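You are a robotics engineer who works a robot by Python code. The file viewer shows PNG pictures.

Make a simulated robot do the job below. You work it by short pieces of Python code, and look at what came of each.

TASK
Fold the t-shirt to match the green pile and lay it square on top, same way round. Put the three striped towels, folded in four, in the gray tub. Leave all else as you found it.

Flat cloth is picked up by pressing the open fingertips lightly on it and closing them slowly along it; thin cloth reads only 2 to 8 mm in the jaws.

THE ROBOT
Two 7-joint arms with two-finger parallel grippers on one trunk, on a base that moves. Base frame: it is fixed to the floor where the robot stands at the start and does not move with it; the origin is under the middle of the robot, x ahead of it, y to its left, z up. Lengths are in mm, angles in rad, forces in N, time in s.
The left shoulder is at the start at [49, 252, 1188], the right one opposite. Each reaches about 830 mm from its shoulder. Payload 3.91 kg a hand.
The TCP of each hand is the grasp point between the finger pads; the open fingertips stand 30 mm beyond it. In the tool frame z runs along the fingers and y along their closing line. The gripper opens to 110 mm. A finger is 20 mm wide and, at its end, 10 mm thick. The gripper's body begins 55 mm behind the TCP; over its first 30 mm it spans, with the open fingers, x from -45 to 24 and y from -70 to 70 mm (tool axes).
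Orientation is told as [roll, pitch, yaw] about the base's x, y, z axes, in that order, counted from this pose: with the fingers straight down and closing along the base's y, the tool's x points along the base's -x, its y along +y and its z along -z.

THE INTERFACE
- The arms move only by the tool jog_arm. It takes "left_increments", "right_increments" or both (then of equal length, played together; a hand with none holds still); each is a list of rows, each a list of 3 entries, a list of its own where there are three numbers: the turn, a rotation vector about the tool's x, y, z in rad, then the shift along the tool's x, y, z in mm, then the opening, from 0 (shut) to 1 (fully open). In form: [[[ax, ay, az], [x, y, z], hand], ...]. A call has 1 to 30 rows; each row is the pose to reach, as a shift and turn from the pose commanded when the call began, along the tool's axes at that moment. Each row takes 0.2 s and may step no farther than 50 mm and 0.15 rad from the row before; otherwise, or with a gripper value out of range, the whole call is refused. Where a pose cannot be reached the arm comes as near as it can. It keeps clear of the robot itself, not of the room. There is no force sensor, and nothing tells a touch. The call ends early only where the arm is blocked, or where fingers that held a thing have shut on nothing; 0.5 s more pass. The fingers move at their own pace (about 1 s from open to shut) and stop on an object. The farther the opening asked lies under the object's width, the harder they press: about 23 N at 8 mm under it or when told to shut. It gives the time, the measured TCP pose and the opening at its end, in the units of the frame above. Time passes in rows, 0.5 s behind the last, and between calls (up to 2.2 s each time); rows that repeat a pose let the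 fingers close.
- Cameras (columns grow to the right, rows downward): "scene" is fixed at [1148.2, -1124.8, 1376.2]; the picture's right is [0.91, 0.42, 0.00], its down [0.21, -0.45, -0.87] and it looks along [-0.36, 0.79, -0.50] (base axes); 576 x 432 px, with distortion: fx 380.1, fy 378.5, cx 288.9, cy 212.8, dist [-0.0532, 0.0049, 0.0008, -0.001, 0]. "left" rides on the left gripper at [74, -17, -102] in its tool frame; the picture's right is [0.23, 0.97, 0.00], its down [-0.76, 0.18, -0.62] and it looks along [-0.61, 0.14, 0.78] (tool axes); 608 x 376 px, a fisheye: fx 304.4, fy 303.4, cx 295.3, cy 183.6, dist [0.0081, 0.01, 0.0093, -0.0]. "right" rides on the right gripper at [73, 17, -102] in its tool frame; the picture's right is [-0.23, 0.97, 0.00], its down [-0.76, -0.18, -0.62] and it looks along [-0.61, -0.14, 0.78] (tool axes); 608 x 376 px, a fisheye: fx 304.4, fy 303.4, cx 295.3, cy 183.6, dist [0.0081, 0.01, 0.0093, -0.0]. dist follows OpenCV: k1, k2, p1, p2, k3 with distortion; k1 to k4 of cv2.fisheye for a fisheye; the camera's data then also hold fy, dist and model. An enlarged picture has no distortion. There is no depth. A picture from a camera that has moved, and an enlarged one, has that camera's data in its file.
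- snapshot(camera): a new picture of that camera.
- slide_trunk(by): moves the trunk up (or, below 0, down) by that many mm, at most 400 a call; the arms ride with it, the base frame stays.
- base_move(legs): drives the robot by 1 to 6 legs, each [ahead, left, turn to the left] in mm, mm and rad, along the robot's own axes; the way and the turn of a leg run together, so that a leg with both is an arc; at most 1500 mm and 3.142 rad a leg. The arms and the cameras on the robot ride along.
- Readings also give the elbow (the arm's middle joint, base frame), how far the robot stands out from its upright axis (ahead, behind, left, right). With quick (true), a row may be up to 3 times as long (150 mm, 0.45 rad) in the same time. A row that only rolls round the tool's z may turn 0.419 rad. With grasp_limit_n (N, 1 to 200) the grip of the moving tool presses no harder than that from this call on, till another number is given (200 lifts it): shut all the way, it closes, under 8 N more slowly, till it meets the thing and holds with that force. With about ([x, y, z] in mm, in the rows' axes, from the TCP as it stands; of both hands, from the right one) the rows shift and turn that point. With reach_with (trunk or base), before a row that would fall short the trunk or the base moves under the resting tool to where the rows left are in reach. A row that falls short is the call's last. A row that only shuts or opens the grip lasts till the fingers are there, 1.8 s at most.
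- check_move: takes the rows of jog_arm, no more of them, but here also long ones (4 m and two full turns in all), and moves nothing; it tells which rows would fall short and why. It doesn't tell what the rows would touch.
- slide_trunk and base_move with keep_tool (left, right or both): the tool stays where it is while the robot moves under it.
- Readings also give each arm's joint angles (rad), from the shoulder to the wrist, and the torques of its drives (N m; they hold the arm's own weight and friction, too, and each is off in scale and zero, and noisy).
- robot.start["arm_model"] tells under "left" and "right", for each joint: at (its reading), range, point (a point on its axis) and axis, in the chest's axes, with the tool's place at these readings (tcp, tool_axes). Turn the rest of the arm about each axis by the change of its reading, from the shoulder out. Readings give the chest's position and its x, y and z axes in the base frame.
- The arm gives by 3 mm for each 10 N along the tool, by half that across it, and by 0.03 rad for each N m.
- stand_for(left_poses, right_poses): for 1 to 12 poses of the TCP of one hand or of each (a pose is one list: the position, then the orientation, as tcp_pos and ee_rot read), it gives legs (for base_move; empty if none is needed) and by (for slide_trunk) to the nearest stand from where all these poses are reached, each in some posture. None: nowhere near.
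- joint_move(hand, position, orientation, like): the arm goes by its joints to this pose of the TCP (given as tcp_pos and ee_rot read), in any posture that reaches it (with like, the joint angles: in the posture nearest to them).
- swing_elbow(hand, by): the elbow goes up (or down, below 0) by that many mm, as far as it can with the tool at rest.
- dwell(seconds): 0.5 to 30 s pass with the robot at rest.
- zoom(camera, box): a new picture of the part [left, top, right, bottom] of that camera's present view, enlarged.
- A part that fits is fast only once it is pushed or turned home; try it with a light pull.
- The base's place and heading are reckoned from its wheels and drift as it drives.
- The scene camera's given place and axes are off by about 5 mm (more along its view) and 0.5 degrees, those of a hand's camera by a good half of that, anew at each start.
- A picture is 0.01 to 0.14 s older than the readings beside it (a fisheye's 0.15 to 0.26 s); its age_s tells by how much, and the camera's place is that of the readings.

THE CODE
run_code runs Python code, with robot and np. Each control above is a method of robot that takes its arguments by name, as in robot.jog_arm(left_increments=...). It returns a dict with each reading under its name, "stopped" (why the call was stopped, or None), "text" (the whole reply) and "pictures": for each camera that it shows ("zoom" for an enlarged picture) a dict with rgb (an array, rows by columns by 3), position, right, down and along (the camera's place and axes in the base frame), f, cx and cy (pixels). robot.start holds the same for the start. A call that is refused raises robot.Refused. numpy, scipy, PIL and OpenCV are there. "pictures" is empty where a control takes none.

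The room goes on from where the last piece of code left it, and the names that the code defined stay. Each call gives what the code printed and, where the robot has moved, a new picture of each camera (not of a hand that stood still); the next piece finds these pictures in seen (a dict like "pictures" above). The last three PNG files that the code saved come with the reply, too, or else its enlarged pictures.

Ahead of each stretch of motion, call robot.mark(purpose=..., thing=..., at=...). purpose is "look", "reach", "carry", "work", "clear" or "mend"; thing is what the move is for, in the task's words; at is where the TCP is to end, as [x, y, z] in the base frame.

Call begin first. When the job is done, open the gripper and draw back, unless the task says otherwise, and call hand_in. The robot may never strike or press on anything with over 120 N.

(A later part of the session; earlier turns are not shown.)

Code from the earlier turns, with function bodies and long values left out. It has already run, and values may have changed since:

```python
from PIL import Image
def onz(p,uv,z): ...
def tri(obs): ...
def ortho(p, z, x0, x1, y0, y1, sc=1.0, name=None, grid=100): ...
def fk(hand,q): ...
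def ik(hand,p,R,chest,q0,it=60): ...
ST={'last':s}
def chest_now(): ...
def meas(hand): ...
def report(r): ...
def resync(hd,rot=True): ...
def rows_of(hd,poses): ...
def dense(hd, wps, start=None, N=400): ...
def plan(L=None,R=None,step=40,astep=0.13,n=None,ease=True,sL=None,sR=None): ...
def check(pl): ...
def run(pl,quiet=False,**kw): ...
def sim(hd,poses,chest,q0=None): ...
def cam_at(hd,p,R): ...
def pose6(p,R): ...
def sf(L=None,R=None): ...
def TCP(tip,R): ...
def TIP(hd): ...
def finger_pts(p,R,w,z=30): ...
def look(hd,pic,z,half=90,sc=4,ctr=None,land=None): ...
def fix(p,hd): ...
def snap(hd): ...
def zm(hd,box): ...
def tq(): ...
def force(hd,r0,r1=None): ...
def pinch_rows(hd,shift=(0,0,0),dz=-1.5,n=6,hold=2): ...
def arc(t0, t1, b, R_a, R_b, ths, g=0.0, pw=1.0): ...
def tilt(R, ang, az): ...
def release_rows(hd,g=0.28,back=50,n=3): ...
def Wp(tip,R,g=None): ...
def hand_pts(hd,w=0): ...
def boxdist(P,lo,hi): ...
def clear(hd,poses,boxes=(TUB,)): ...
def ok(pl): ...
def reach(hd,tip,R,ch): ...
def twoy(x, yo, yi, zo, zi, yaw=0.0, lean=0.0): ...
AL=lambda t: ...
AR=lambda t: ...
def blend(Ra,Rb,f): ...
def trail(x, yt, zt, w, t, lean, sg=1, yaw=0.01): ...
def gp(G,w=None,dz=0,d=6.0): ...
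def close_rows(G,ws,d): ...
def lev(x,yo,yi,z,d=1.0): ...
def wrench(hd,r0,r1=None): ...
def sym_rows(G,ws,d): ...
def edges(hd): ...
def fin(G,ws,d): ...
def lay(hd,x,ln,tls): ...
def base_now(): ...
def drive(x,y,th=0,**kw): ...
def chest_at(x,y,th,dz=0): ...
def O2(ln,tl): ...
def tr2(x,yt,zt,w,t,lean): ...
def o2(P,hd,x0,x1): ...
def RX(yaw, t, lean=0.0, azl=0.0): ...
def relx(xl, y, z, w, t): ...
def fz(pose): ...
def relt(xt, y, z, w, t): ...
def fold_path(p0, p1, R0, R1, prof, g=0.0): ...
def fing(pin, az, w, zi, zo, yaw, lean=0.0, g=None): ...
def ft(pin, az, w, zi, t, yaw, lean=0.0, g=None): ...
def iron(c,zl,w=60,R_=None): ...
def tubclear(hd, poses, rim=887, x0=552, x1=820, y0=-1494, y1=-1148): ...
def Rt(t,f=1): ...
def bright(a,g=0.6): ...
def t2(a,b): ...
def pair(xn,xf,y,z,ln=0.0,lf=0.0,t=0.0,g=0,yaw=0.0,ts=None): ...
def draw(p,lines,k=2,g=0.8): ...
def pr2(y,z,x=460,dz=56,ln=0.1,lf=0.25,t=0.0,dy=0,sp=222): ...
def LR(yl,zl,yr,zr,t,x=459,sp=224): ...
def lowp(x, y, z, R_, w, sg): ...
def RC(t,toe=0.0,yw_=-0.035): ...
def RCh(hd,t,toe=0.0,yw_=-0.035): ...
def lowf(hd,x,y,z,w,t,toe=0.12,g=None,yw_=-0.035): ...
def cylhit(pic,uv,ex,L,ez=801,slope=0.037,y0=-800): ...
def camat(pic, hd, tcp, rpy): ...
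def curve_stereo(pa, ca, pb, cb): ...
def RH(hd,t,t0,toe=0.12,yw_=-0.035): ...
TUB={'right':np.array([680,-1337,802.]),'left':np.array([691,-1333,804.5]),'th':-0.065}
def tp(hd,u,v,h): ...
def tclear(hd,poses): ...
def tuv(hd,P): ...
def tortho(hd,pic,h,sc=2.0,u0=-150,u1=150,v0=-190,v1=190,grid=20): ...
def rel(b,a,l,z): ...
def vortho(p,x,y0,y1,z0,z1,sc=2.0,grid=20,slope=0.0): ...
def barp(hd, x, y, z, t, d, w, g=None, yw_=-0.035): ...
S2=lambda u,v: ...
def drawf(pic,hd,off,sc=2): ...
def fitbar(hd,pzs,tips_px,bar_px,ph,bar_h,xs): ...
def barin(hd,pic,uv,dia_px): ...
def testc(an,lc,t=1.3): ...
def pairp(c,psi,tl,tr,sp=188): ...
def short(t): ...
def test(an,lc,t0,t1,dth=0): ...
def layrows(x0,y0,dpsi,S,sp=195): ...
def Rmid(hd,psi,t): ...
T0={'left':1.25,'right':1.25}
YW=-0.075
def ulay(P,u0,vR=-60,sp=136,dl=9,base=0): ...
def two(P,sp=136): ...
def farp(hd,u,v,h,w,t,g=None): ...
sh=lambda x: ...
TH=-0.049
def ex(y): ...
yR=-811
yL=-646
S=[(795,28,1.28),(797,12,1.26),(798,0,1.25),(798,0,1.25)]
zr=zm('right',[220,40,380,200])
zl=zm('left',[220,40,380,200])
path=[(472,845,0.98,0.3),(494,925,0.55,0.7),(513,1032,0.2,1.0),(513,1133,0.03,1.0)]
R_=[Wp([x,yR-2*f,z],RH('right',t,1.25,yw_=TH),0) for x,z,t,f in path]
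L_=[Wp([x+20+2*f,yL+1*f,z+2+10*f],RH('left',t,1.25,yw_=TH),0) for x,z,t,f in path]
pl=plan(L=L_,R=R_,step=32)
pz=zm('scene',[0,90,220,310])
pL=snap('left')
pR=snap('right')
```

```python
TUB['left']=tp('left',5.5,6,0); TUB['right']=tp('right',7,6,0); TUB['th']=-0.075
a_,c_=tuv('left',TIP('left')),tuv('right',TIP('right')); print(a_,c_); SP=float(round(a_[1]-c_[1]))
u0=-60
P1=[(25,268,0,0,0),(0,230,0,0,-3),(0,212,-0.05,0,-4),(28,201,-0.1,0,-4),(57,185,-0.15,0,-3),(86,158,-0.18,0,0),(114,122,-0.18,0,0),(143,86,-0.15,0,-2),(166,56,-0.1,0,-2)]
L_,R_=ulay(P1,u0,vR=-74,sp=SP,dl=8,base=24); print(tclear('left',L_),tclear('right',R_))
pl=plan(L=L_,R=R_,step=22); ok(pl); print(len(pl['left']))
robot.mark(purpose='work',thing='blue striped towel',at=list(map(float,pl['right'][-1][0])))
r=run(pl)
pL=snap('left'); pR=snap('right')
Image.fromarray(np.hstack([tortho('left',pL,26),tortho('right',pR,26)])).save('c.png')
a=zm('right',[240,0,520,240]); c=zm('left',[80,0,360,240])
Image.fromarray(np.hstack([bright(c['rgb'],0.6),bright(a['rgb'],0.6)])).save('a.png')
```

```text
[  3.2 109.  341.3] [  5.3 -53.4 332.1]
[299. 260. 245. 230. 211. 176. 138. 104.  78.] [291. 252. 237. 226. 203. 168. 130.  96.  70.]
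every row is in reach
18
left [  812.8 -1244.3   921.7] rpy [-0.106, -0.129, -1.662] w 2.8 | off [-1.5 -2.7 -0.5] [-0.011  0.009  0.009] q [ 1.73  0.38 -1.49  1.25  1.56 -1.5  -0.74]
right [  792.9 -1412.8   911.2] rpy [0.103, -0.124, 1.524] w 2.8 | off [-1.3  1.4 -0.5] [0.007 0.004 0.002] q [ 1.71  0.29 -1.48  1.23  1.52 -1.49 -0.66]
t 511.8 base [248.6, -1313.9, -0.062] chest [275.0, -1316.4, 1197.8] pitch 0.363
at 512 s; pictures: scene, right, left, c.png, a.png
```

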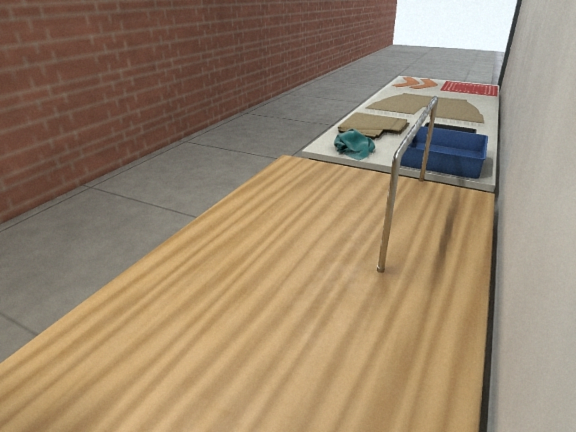

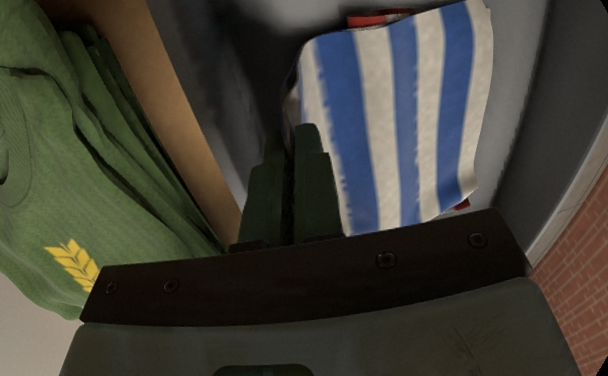

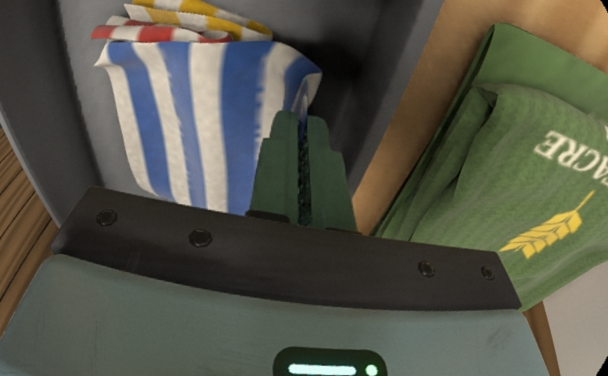

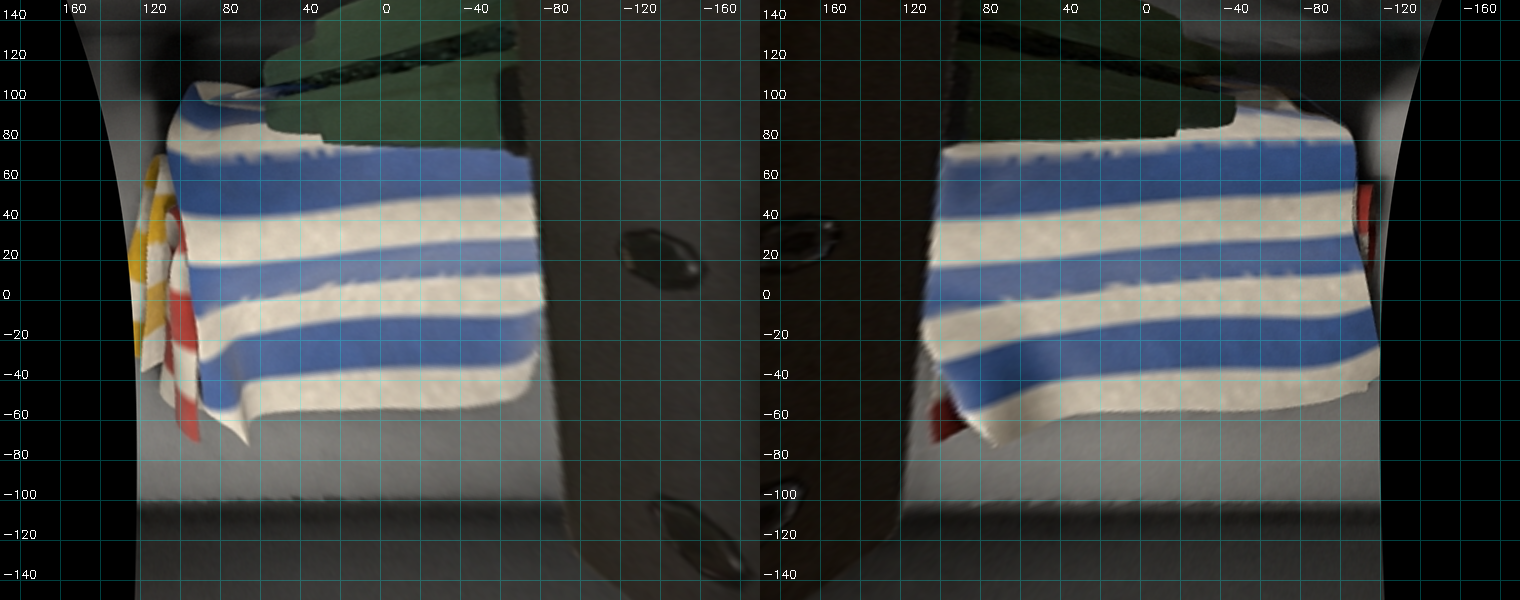

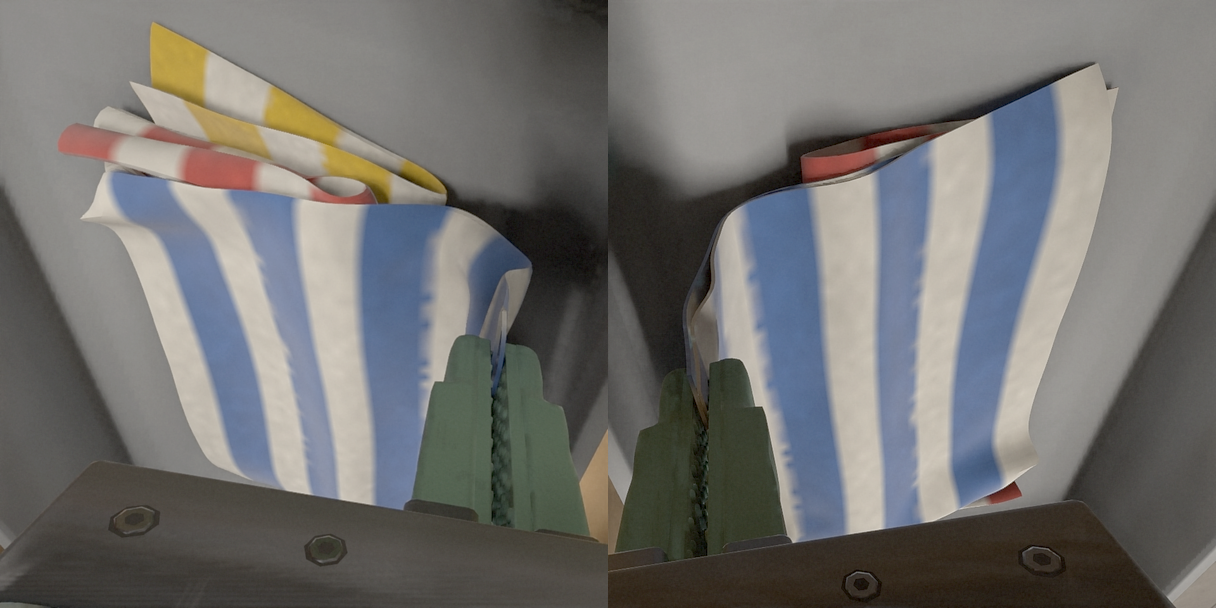

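```python
P2=[(93,91,-75,86,95,0.22),(62,60,-78,84,93,0.5),(28,26,-82,74,83,0.56),(-6,-8,-87,60,69,0.45),(-28,-30,-91,46,56,0.34),(-38,-39,-92,39,50,0.28)]
L_,R_=two(P2,sp=SP); pl=plan(L=L_,R=R_,step=16); ok(pl); print(len(pl['left']),tclear('left',pl['left']).min(),tclear('right',pl['right']).min())
assert min(tclear('left',pl['left']).min(),tclear('right',pl['right']).min())>11
robot.mark(purpose='work',thing='blue striped towel',at=list(map(float,pl['right'][-1][0])))
r=run(pl)
pL=snap('left'); pR=snap('right')
Image.fromarray(bright(np.hstack([tortho('left',pL,30),tortho('right',pR,26)]),0.7)).save('c.png')
a=zm('right',[130,0,430,260]); c=zm('left',[180,0,480,260])
Image.fromarray(np.hstack([bright(c['rgb'],0.6),bright(a['rgb'],0.6)])).save('a.png')
```

```text
every row is in reach
13 26.0 17.0
left [  657.1 -1251.9   883.9] rpy [0.281, -0.112, -1.705] w 2.8 | off [-2.1 -3.9  0.7] [-0.013  0.004  0.009] q [ 1.62  0.61 -1.65  2.14  0.94 -1.37 -0.03]
right [  637.2 -1418.6   870.3] rpy [-0.277, -0.103, 1.564] w 2.8 | off [-0.8  1.9  0.6] [0.004 0.006 0.001] q [ 1.61  0.57 -1.69  2.13  0.9  -1.37  0.03]
t 514.9 base [248.6, -1313.9, -0.062] chest [274.9, -1316.3, 1198.3] pitch 0.362
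at 515 s; pictures: scene, right, left, c.png, a.png
```

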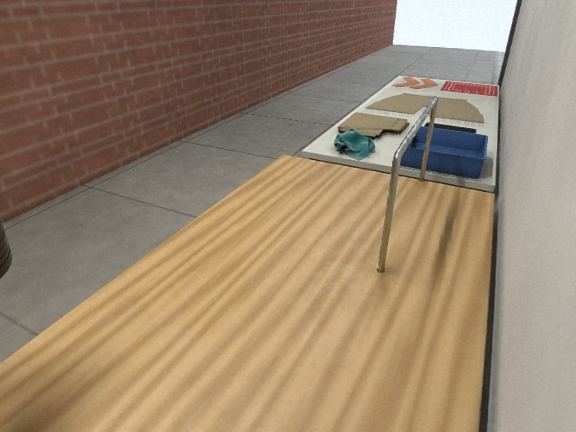

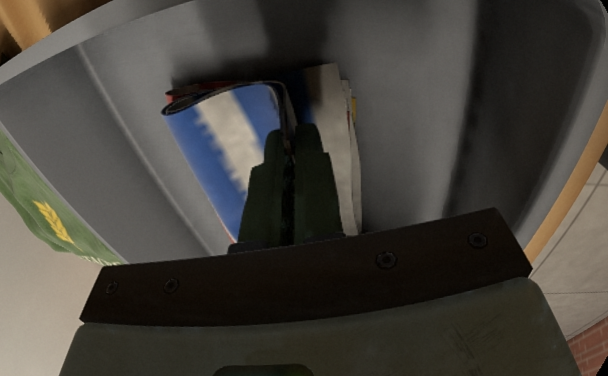

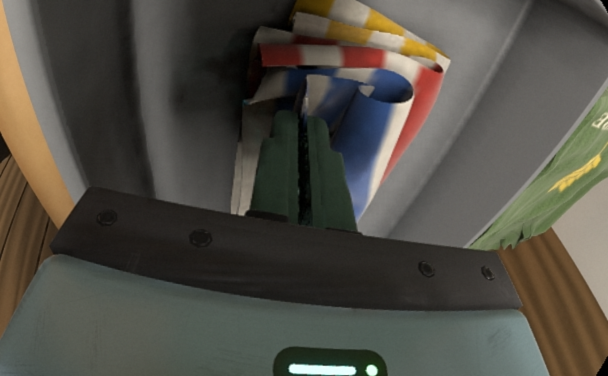

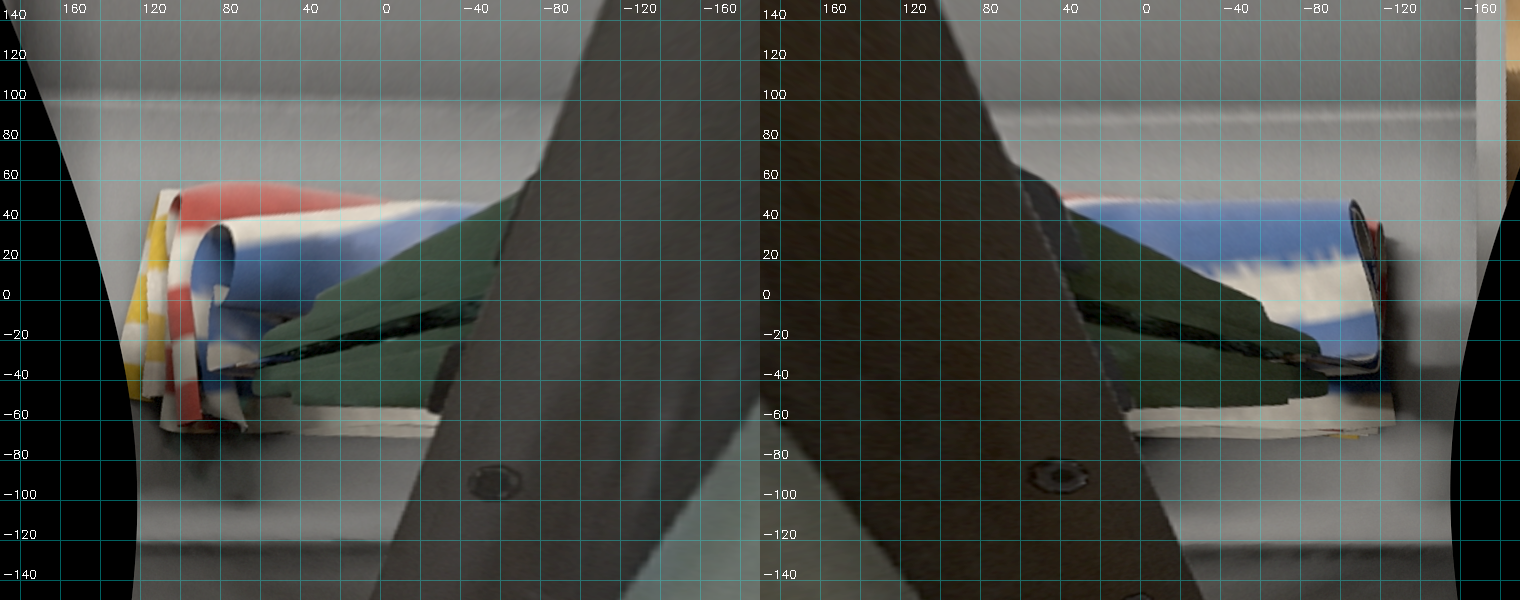

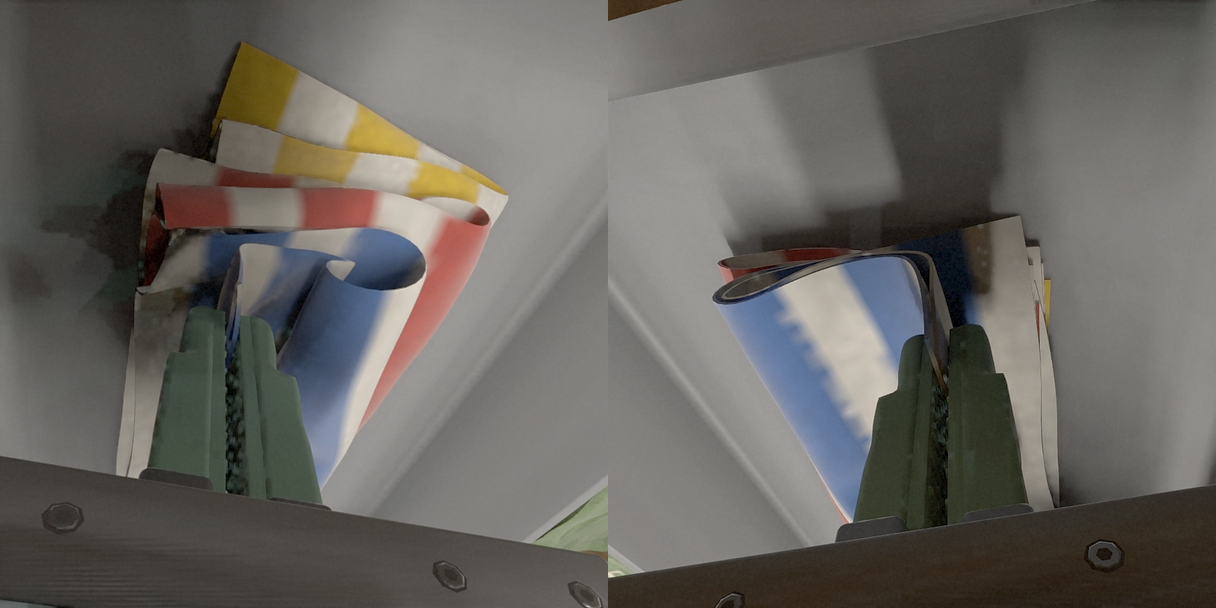

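```python
def one(hd,u,v,h,t,g=0): return Wp(tp(hd,u,v,h),RH(hd,t,T0[hd],yw_=YW),g)
L_=[one('left',-45,69,63,0.33),one('left',-54,68,74,0.38)]
pl=plan(L=L_,step=10); ok(pl); print(len(pl['left']),tclear('left',pl['left']))
robot.mark(purpose='mend',thing='blue striped towel',at=list(map(float,pl['left'][-1][0])))
r=run(pl)
c=zm('left',[200,10,450,230]); Image.fromarray(bright(c['rgb'],0.6)).resize((912,912),Image.BICUBIC).save('a.png')
```

```text
every row is in reach
4 [29. 34. 38. 40.]
left [  639.7 -1252.6   907.5] rpy [0.377, -0.105, -1.715] w 2.8 | off [-1.6 -4.   1.3] [-0.012  0.008  0.008] q [ 1.64  0.61 -1.65  2.27  0.84 -1.45  0.07]
right [  637.4 -1418.6   870.5] rpy [-0.279, -0.105, 1.566] w 2.8 | off [-0.6  1.9  0.8] [0.006 0.004 0.003] q [ 1.61  0.57 -1.69  2.13  0.9  -1.37  0.03]
t 516.3 base [248.6, -1313.9, -0.062] chest [274.8, -1316.6, 1198.3] pitch 0.362
at 516 s; pictures: scene, left, a.png
```

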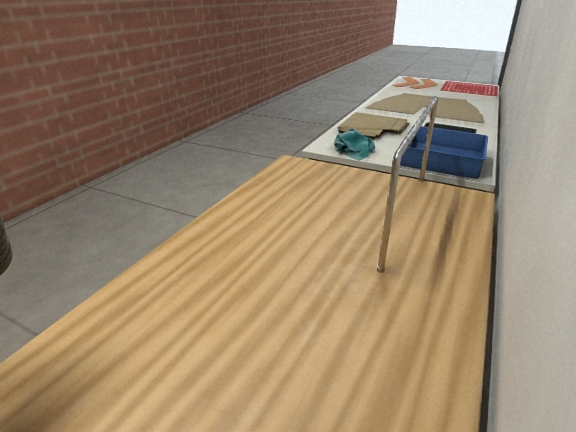

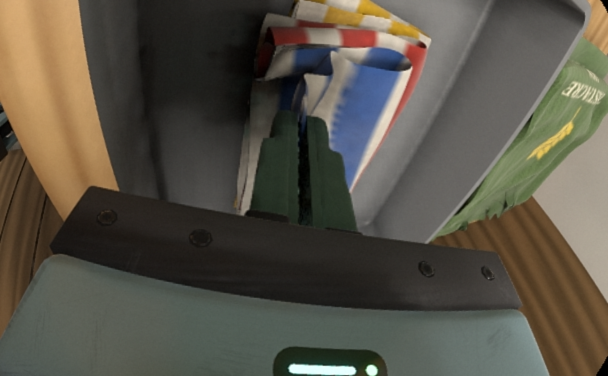

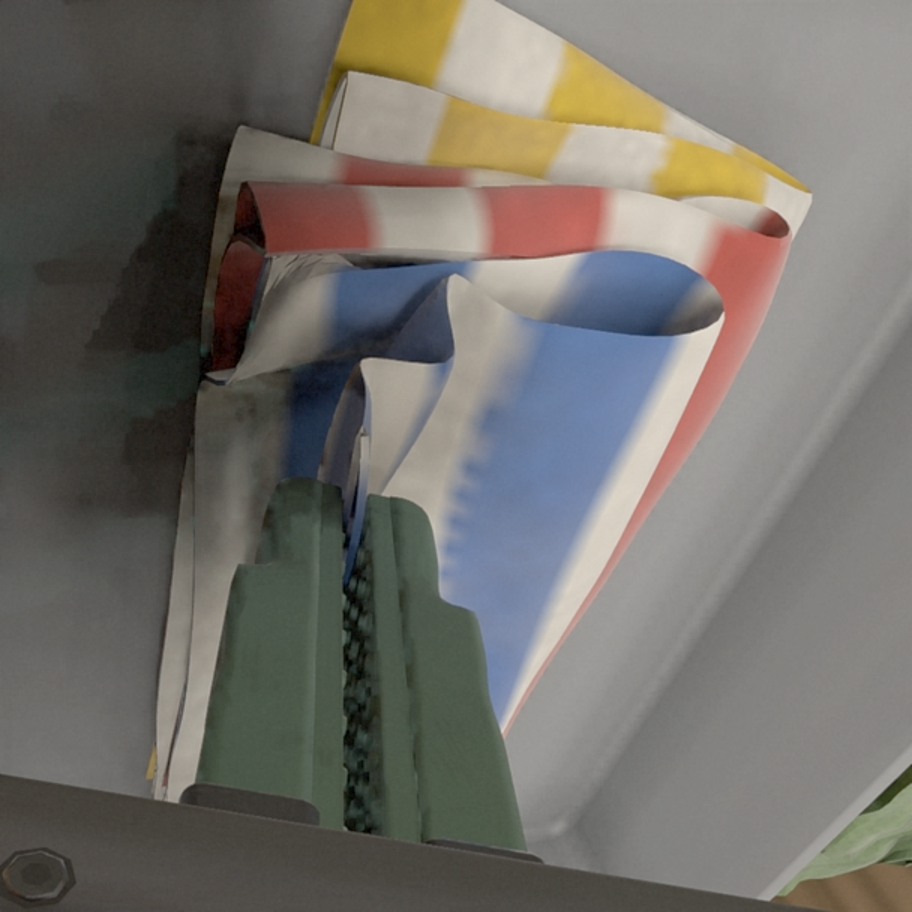

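```python
for h in(30,38,46):
    print(h,[tuv('left',onz(c,np.array(u,float)/1.5,TUB['left'][2]+h)[0])[:2] for u in[(455,275),(530,320),(722,315),(215,378),(245,185),(790,235)]])
pR=snap('right'); a=zm('right',[150,40,390,260]); Image.fromarray(bright(a['rgb'],0.6)).resize((912,912),Image.BICUBIC).save('a.png')
```

```text
30 [array([-20.7,  89.9]), array([-0.8, 82. ]), array([47.9, 85.2]), array([-64.9,  68.2]), array([-63.6, 101.8]), array([ 55.3, 102.6])]
38 [array([-25.6,  93. ]), array([-6.6, 85.6]), array([39.5, 88.6]), array([-67.5,  72.5]), array([-66.3, 104.3]), array([ 46.5, 105.1])]
46 [array([-30.4,  96.2]), array([-12.5,  89.2]), array([31.2, 92. ]), array([-70.1,  76.8]), array([-68.9, 106.9]), array([ 37.8, 107.6])]
at 517 s; pictures: a.png
```

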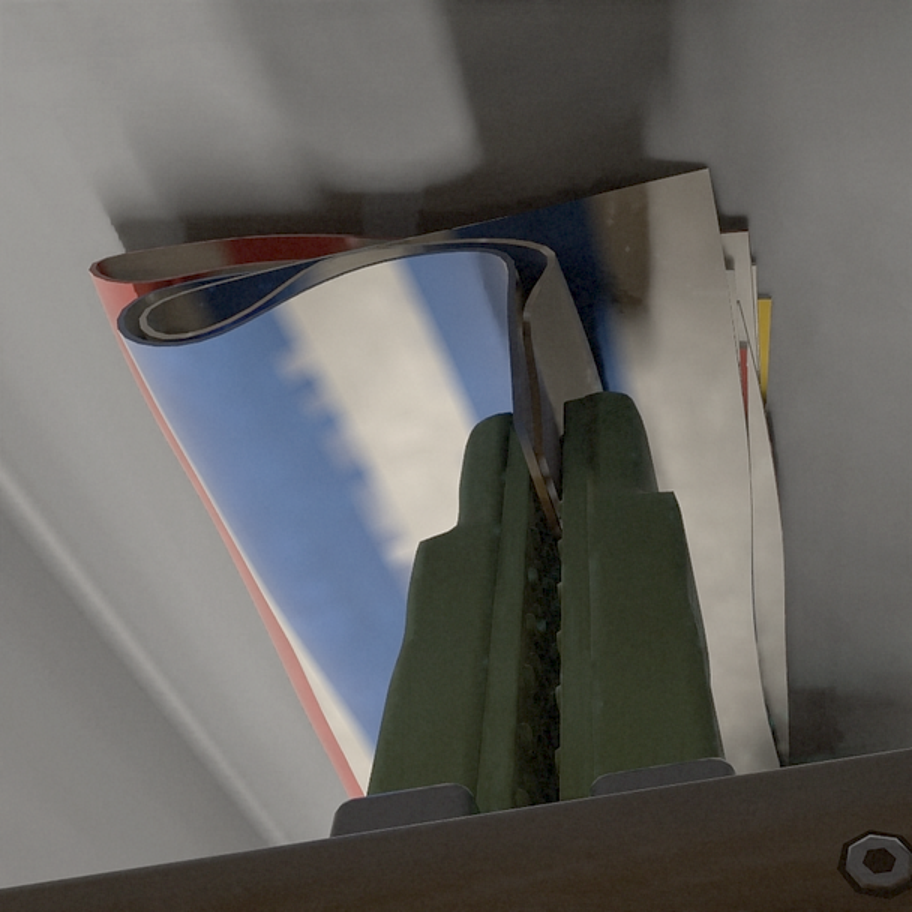

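```python
L_=[one('left',-58,69,64,0.3),one('left',-60,70,53,0.24),one('left',-59,70,46,0.2),farp('left',-58,70,48,16,0.14),farp('left',-58,70,48,34,0.06),farp('left',-60,70,47,44,0.0)]
R_=[one('right',-39,-91,37,0.27),one('right',-40,-91,34,0.25),one('right',-40,-91,31,0.22),farp('right',-39,-91,34,16,0.16),farp('right',-39,-91,35,38,0.07),farp('right',-42,-91,34,54,0.0)]
pl={'left':L_,'right':R_}; ok(pl); print(tclear('left',L_),tclear('right',R_))
robot.mark(purpose='clear',thing='blue striped towel',at=list(map(float,pl['right'][-1][0])))
r=run(pl)
a=zm('right',[130,0,430,260]); c=zm('left',[180,0,480,260])
Image.fromarray(np.hstack([bright(c['rgb'],0.6),bright(a['rgb'],0.6)])).resize((1824,912),Image.BICUBIC).save('a.png')
```

```text
every row is in reach
[38. 32. 28. 34. 40. 45.] [15. 14. 15. 20. 26. 32.]
left [  622.4 -1249.    882.6] rpy [-0.005, -0.128, -1.672] w 44.6 | off [-2.2 -4.5  1.3] [-0.013  0.009  0.011] q [ 1.61  0.6  -1.61  2.09  1.25 -1.38 -0.12]
right [  614.1 -1417.5   865.7] rpy [0.0, -0.122, 1.531] w 53.6 | off [-1.3  1.3 -0. ] [ 0.008  0.002 -0.003] q [ 1.59  0.57 -1.63  2.05  1.21 -1.36 -0.09]
t 518.3 base [248.6, -1313.9, -0.062] chest [274.5, -1316.6, 1199.0] pitch 0.361
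at 518 s; pictures: scene, right, left, a.png
```

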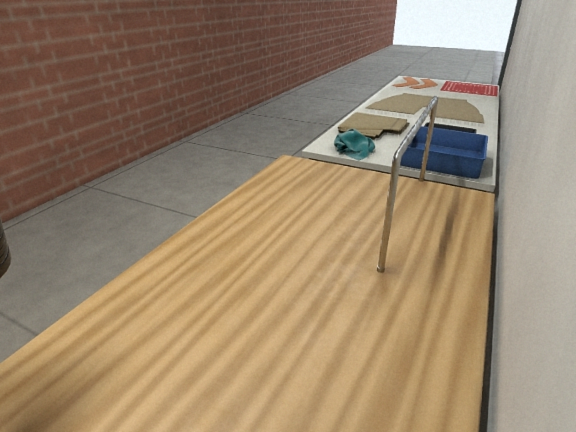

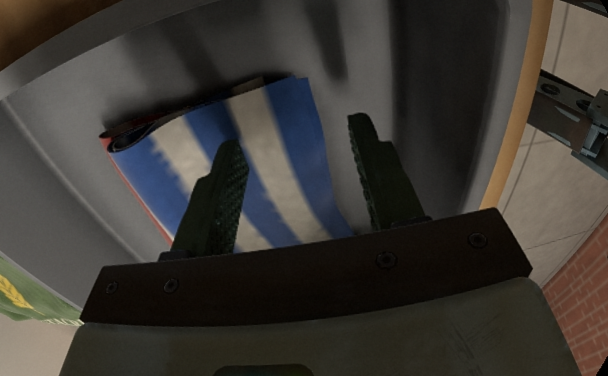

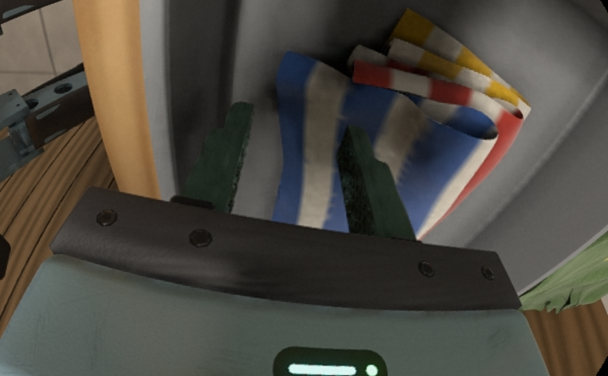

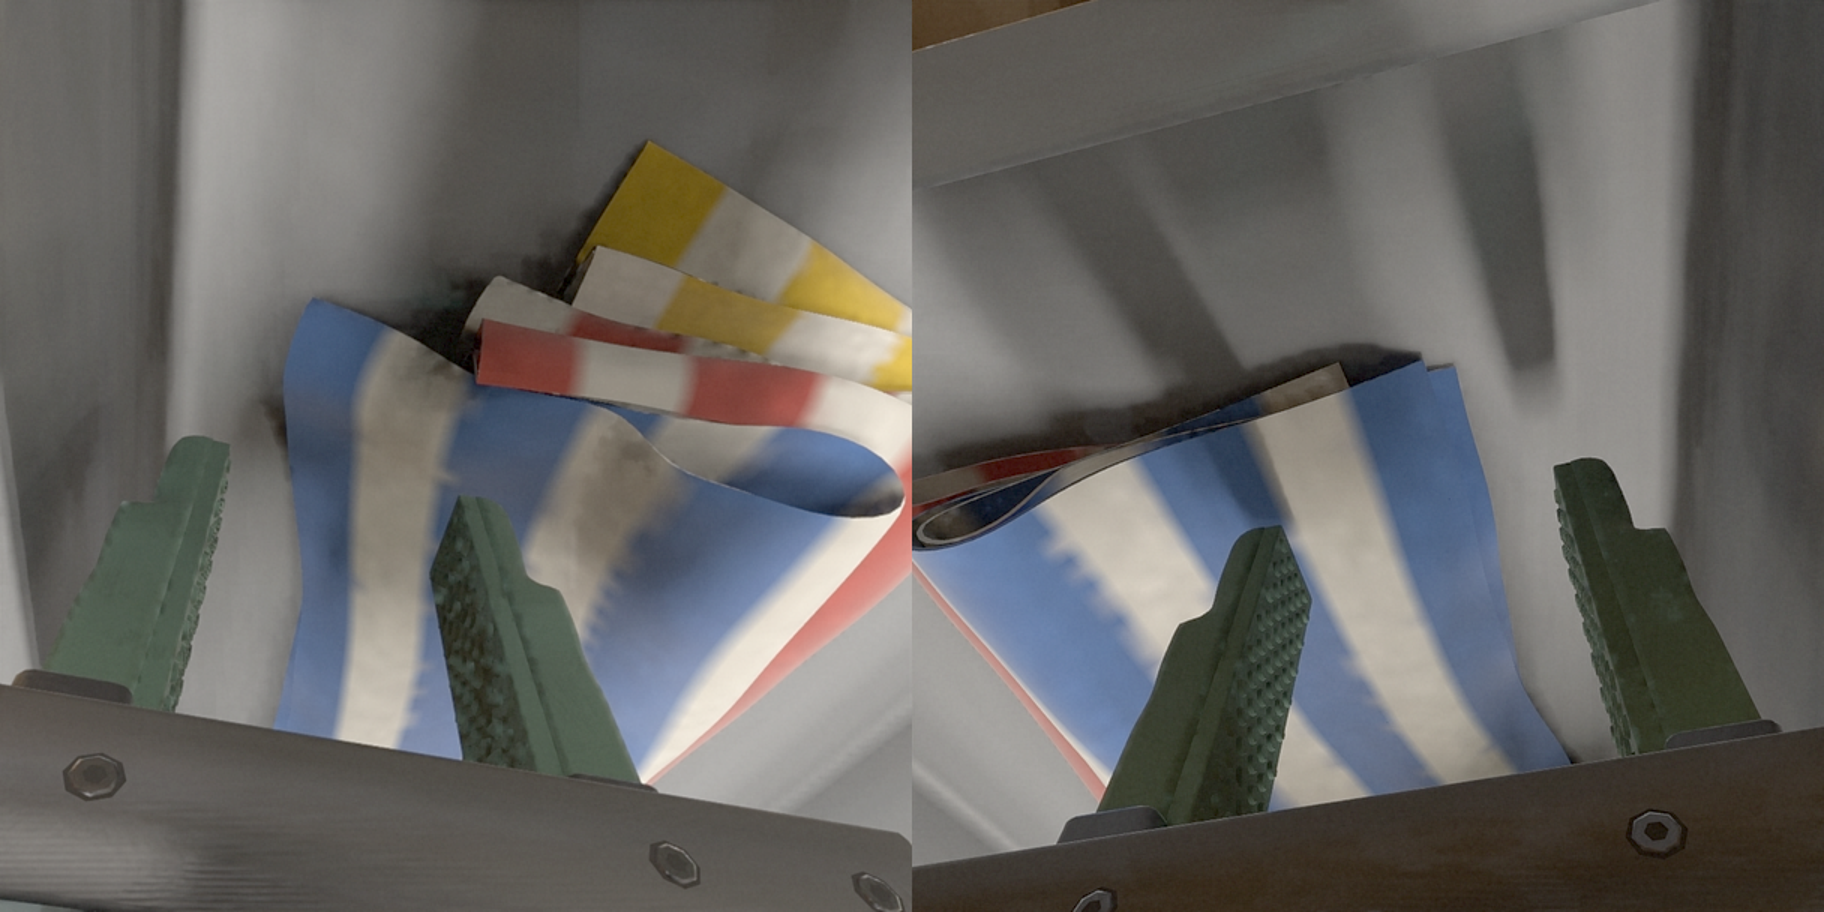

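```python
aA,cA=a,c
L_=[one('left',-70,70,66,0.0,0.3),one('left',-30,70,80,0.0,0.1),one('left',12,68,76,0.0,0.0)]
R_=[one('right',-58,-91,52,0.0,0.35),one('right',-15,-92,62,0.0,0.12),one('right',26,-93,56,0.0,0.0)]
pl=plan(L=L_,R=R_,step=22); ok(pl); print(len(pl['left']),tclear('left',pl['left']).min(),tclear('right',pl['right']).min())
robot.mark(purpose='mend',thing='blue striped towel',at=list(map(float,pl['right'][-1][0])))
r=run(pl)
aB=zm('right',[200,0,460,240]); cB=zm('left',[150,0,410,240])
Image.fromarray(np.hstack([bright(cB['rgb'],0.6),bright(aB['rgb'],0.6)])).resize((1824,912),Image.BICUBIC).save('a.png')
```

```text
every row is in reach
6 54.0 41.0
left [  716.7 -1258.2   911. ] rpy [-0.004, -0.126, -1.672] w 0.0 | off [-1.4 -3.8  0.7] [-0.011  0.007  0.011] q [ 1.68  0.52 -1.53  1.76  1.39 -1.42 -0.37]
right [  708.5 -1425.5   888. ] rpy [0.002, -0.124, 1.54] w 0.0 | off [-1.5  1.4  0.2] [0.01  0.004 0.007] q [ 1.67  0.5  -1.57  1.73  1.36 -1.37 -0.37]
t 520.0 base [248.6, -1313.9, -0.062] chest [274.6, -1316.7, 1198.9] pitch 0.361
at 520 s; pictures: scene, right, left, a.png
```

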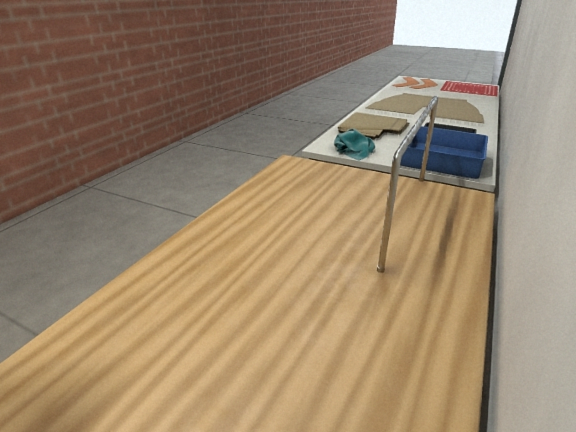

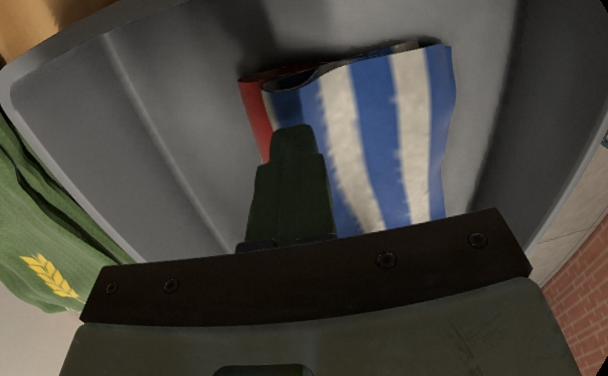

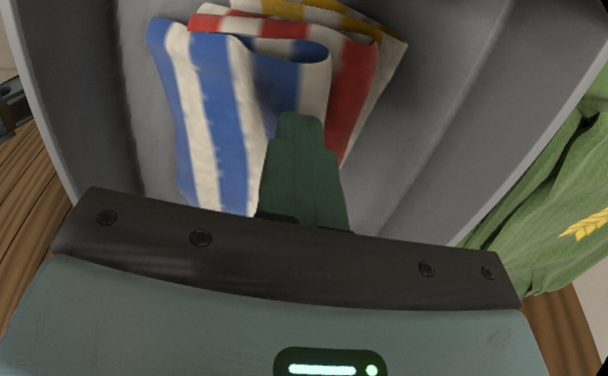

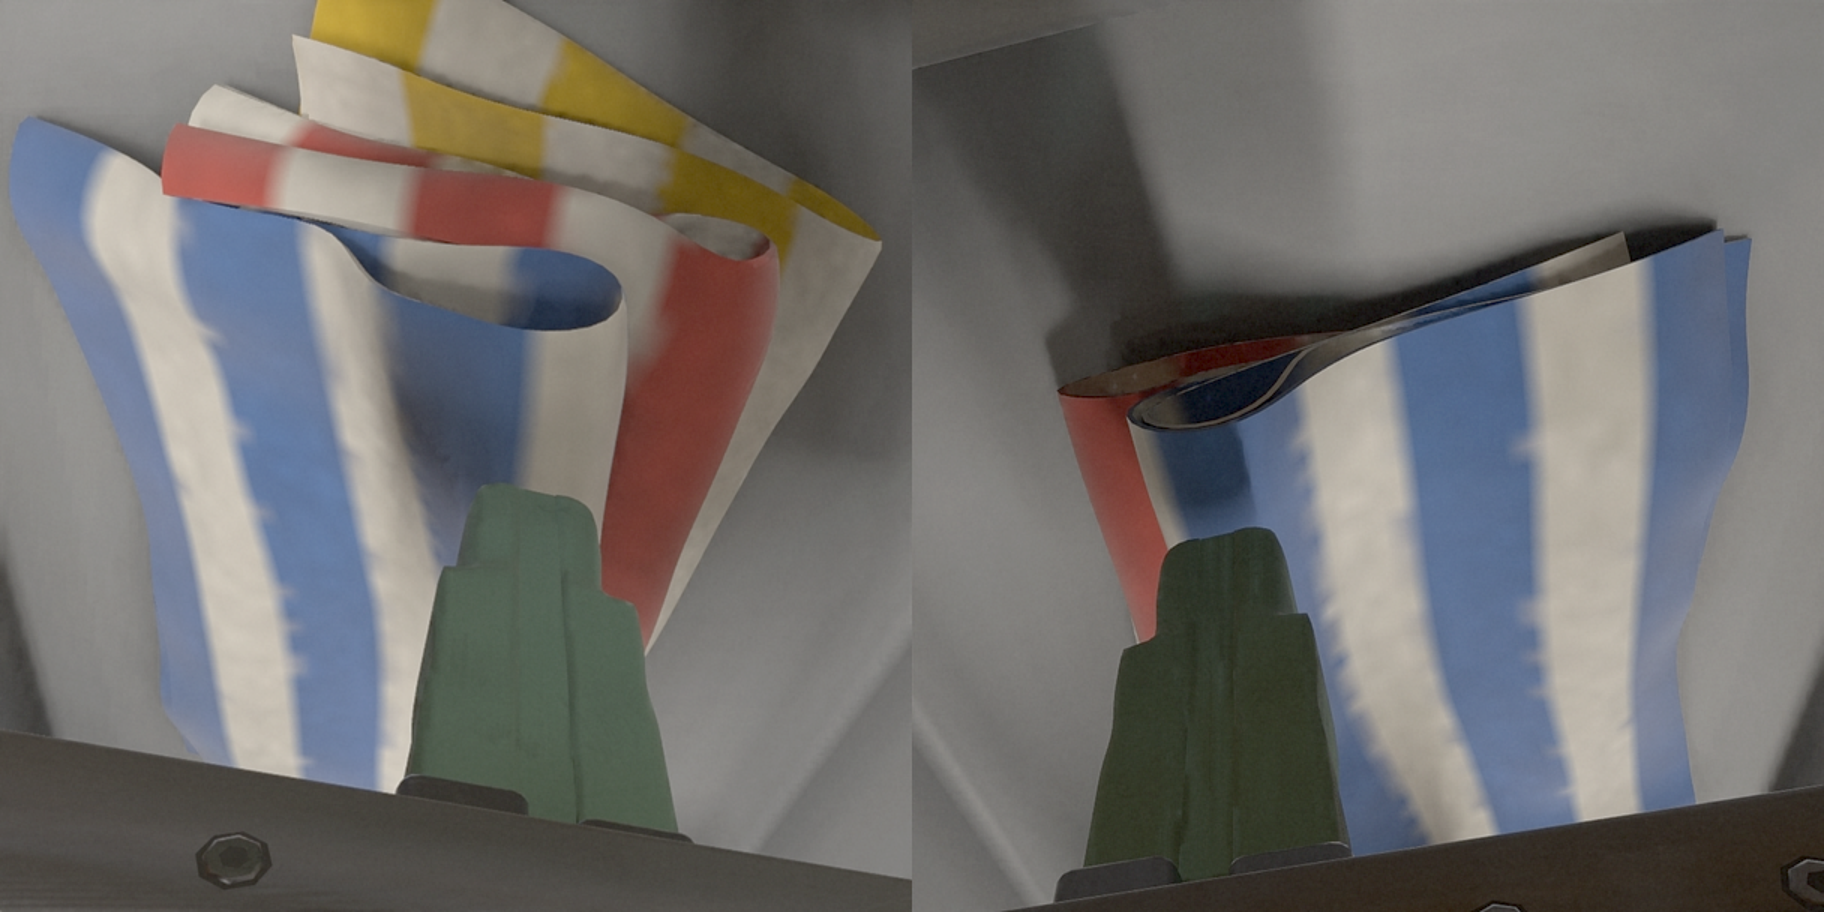

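```python
def T2(hd,pa,pb,ua,ub,off=0):
    X,e=tri([(pa,(np.array(ua,float)-[off,0])/1.5),(pb,(np.array(ub,float)-[off,0])/1.5)]); return tuv(hd,X),round(float(np.abs(e).max()),1)
for n,ua,ub in[('top corner',(315,298),(30,116)),('red corner',(483,319),(175,124)),('B3/W3 up',(888,514),(532,329)),('B2/W2 low',(772,431),(520,249)),('W4/B3 up',(700,482),(385,290)),('W4/B4',(595,405),(312,223)),('yellow',(598,247),(293,35))]:
    print('L',n,T2('left',cA,cB,ua,ub))
for n,ua,ub in[('top corner',(1421,358),(1718,229)),('inner corner',(1456,364),(1750,238)),('lower corner',(1339,362),(1623,232)),('B4/W4',(1135,458),(1393,341)),('W4/B3',(1035,497),(1296,388)),('B3/W3',(918,545),(1158,429))]:
    print('R',n,T2('right',aA,aB,ua,ub,912))
print(tuv('left',TIP('left')),tuv('right',TIP('right')))
```

```text
L top corner (array([-95.2,  90.2,   3.9]), 0.1)
L red corner (array([-61.3, 100.1,  21.9]), 0.6)
L B3/W3 up (array([ 5.3, 98.5, 68.3]), 7.2)
L B2/W2 low (array([ 2.4, 95.2, 32.4]), 1.8)
L W4/B3 up (array([-18.9,  91.4,  53.1]), 1.1)
L W4/B4 (array([-35.1,  91.7,  31.1]), 0.2)
L yellow (array([-42.3, 115.7,  14.9]), 0.2)
R top corner (array([ -75.8, -114. ,    2.4]), 0.2)
R inner corner (array([ -82.9, -110.6,    1.2]), 0.2)
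R lower corner (array([ -58.5, -116.4,    1.5]), 0.3)
R B4/W4 (array([ -12.7, -110.6,   14.8]), 0.6)
R W4/B3 (array([   6.9, -110.4,   24.2]), 3.3)
R B3/W3 (array([  32.8, -108.9,   29.5]), 1.0)
[10.7 63.7 76.7] [ 24.2 -91.4  56.2]
at 520 s; pictures: none, as the robot has not moved
```

```python
r0=ST['last']
SL=[(2,76,66),(-2,78,54),(-1,78,47),(6,78,45),(14,78,44),(22,78,43),(30,78,42),(36,78,42)]
SR=[(23,-95,42),(21,-96,30),(21,-96,24),(24,-96,23),(29,-96,23),(34,-96,23),(39,-96,23),(42,-96,23)]
pl={'left':[one('left',u,v,h,0.0) for u,v,h in SL],'right':[one('right',u,v,h,0.0) for u,v,h in SR]}; ok(pl); print(tclear('left',pl['left']).min(),tclear('right',pl['right']).min())
robot.mark(purpose='mend',thing='blue striped towel',at=list(map(float,pl['right'][-1][0])))
r=run(pl); print(force('left',r0),force('right',r0))
aC=zm('right',[220,10,500,250]); cC=zm('left',[110,0,390,240])
Image.fromarray(np.hstack([bright(cC['rgb'],0.6),bright(aC['rgb'],0.6)])).resize((1824,912),Image.BICUBIC).save('a.png')
```

```text
every row is in reach
49.0 30.0
left [  740.8 -1250.4   876.4] rpy [-0.004, -0.126, -1.672] w 0.0 | off [-2.  -4.2  0.1] [-0.011  0.007  0.011] q [ 1.65  0.5  -1.56  1.65  1.37 -1.35 -0.46]
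right [  724.5 -1429.6   854.5] rpy [0.002, -0.124, 1.538] w 0.0 | off [-1.2  1.5 -0.3] [0.01  0.004 0.005] q [ 1.62  0.47 -1.58  1.62  1.33 -1.32 -0.44]
t 522.1 base [248.6, -1313.9, -0.062] chest [275.1, -1316.8, 1197.5] pitch 0.364
[ 0.1  0.2 -0.1] [ 0.3 -0.4 -0.8]
at 522 s; pictures: scene, right, left, a.png
```

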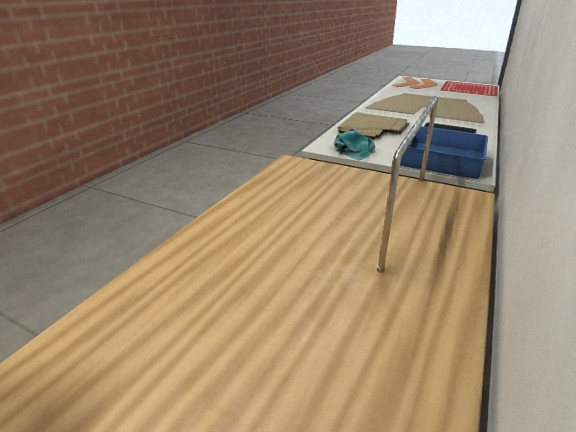

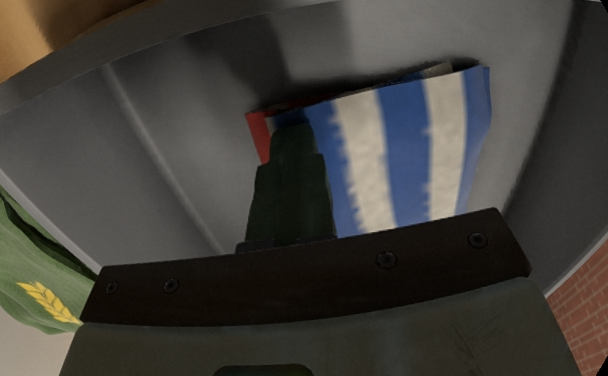

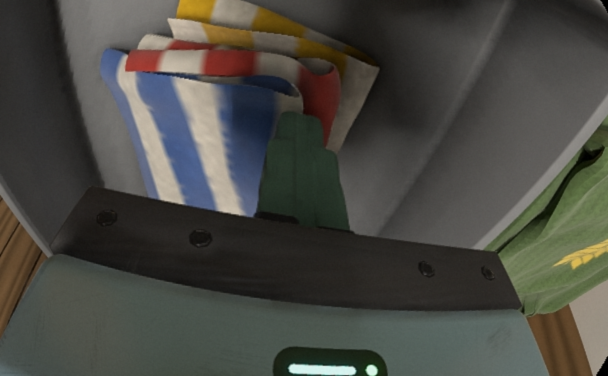

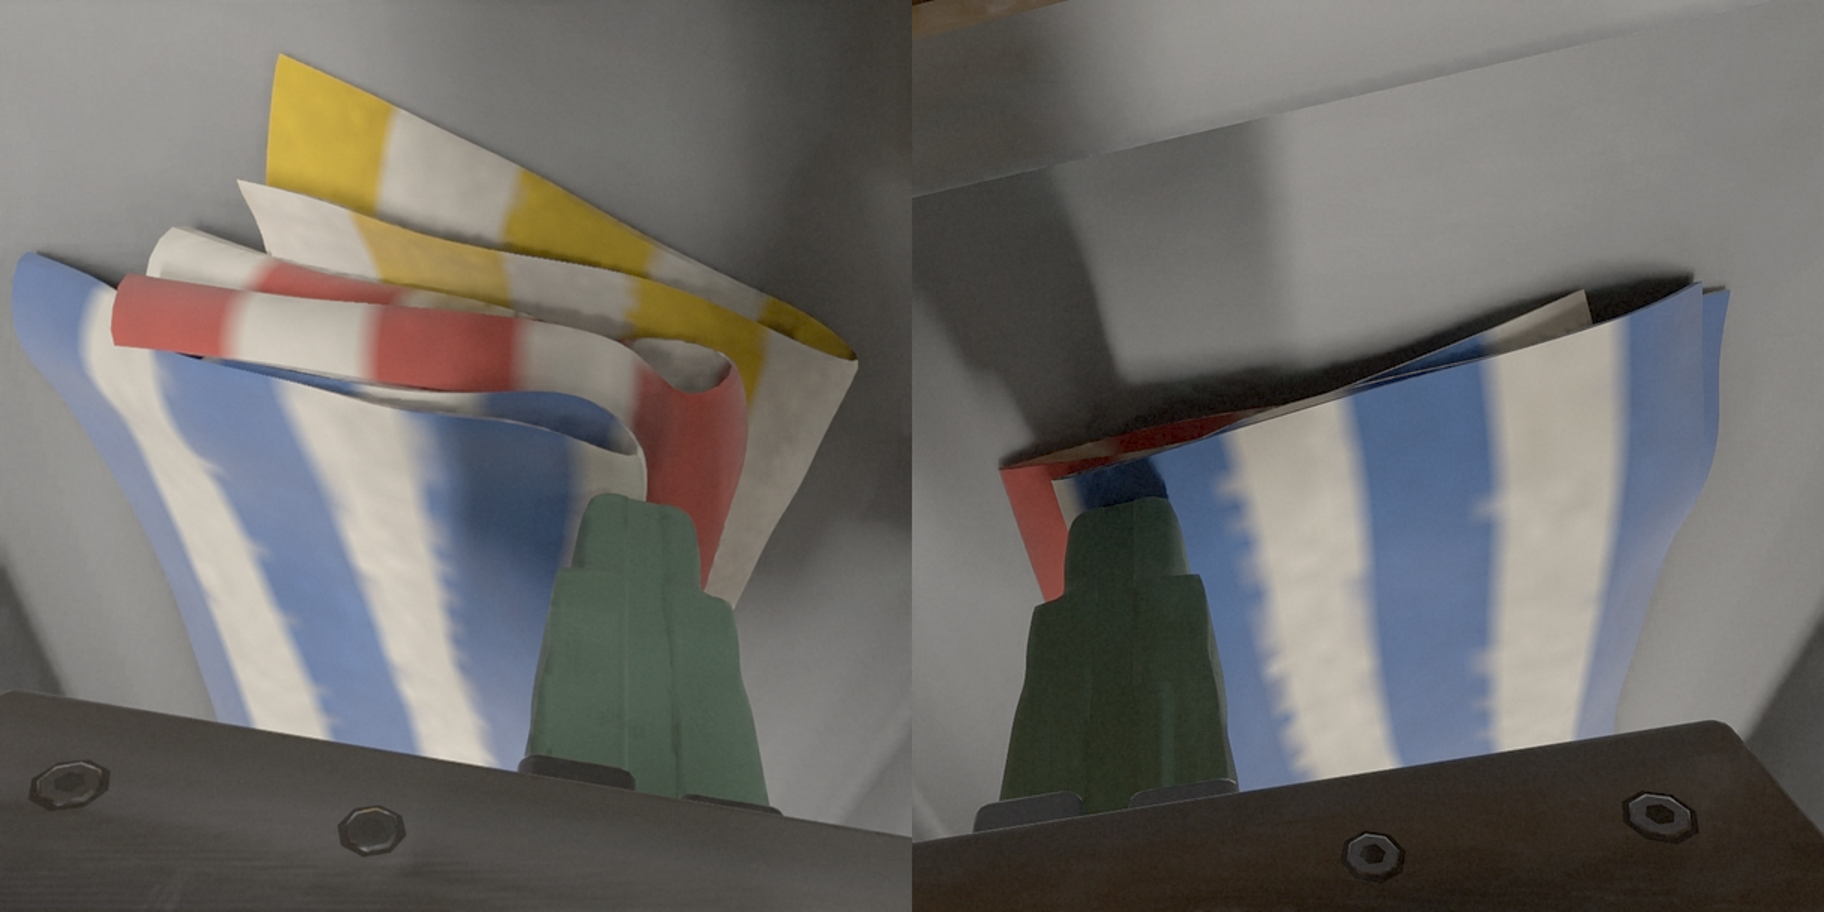

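```python
def P1_(hd,p,u,h,off=0): return tuv(hd,onz(p,(np.array(u,float)-[off,0])/1.5,TUB[hd][2]+h)[0])
print('L top',P1_('left',cC,(28,252),4),'red',P1_('left',cC,(122,275),22),'W4/B4',P1_('left',cC,(272,378),31),'front',P1_('left',cC,(645,470),36),'B2/W2 low',P1_('left',cC,(478,392),31))
print('R top',P1_('right',aC,(1702,282),2.4,912),'inner',P1_('right',aC,(1729,290),1.2,912),'lower',P1_('right',aC,(1585,290),1.5,912),'B4/W4',P1_('right',aC,(1350,397),15,912),'front',P1_('right',aC,(1052,480),20,912))
```

```text
L top [-89.8  89.1   4. ] red [-62.4  96.6  22. ] W4/B4 [-34.9  87.7  31. ] front [34.1 87.  36. ] B2/W2 low [ 1.8 93.  31. ]
R top [ -69.1 -116.7    2.4] inner [ -75.3 -113.6    1.2] lower [ -49.  -119.     1.5] B4/W4 [  -4.2 -114.2   15. ] front [  51.2 -111.5   20. ]
at 522 s; pictures: none, as the robot has not moved
```

```python
L_=[one('left',36,78,85,0.0,0.0),one('left',30,95,180,0.05,0.5),one('left',10,120,300,0.15,0.9)]
R_=[one('right',42,-96,66,0.0,0.0),one('right',34,-100,170,0.05,0.5),one('right',10,-110,300,0.15,0.9)]
pl=plan(L=L_,R=R_,step=42); ok(pl); print(len(pl['left']),tclear('left',pl['left']).min(),tclear('right',pl['right']).min())
robot.mark(purpose='clear',thing='blue striped towel',at=list(map(float,pl['right'][-1][0])))
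r=run(pl)
pL=snap('left'); pR=snap('right')
Image.fromarray(bright(np.hstack([tortho('left',pL,20),tortho('right',pR,20)]),0.8)).save('c.png')
a=zm('right',[0,0,240,240]); c=zm('left',[360,0,600,240])
Image.fromarray(np.hstack([ortho(c,850,840,1220,-1600,-1140,1.8,None,50),ortho(a,850,830,1210,-1600,-1140,1.8,None,50)])).save('b.png')
a2=zm('right',[220,0,420,180]); c2=zm('left',[190,0,390,180])
Image.fromarray(np.hstack([bright(c2['rgb'],0.7),bright(a2['rgb'],0.7)])).save('a.png')
```

```text
every row is in reach
8 65.0 46.0
left [  715.6 -1203.2  1133.9] rpy [0.148, -0.115, -1.693] w 99.2 | off [ 0.  -1.1 -0.1] [-0.007  0.006  0.007] q [ 2.05  0.67 -1.31  1.92  1.67 -1.69 -0.36]
right [  689.  -1442.3  1130.7] rpy [-0.147, -0.117, 1.552] w 99.2 | off [ 0.7  0.  -0.8] [0.01  0.006 0.002] q [ 2.06  0.57 -1.33  1.92  1.66 -1.68 -0.24]
t 524.6 base [248.6, -1313.9, -0.062] chest [275.2, -1316.8, 1197.7] pitch 0.364
at 525 s; pictures: scene, right, left, c.png, b.png, a.png
```

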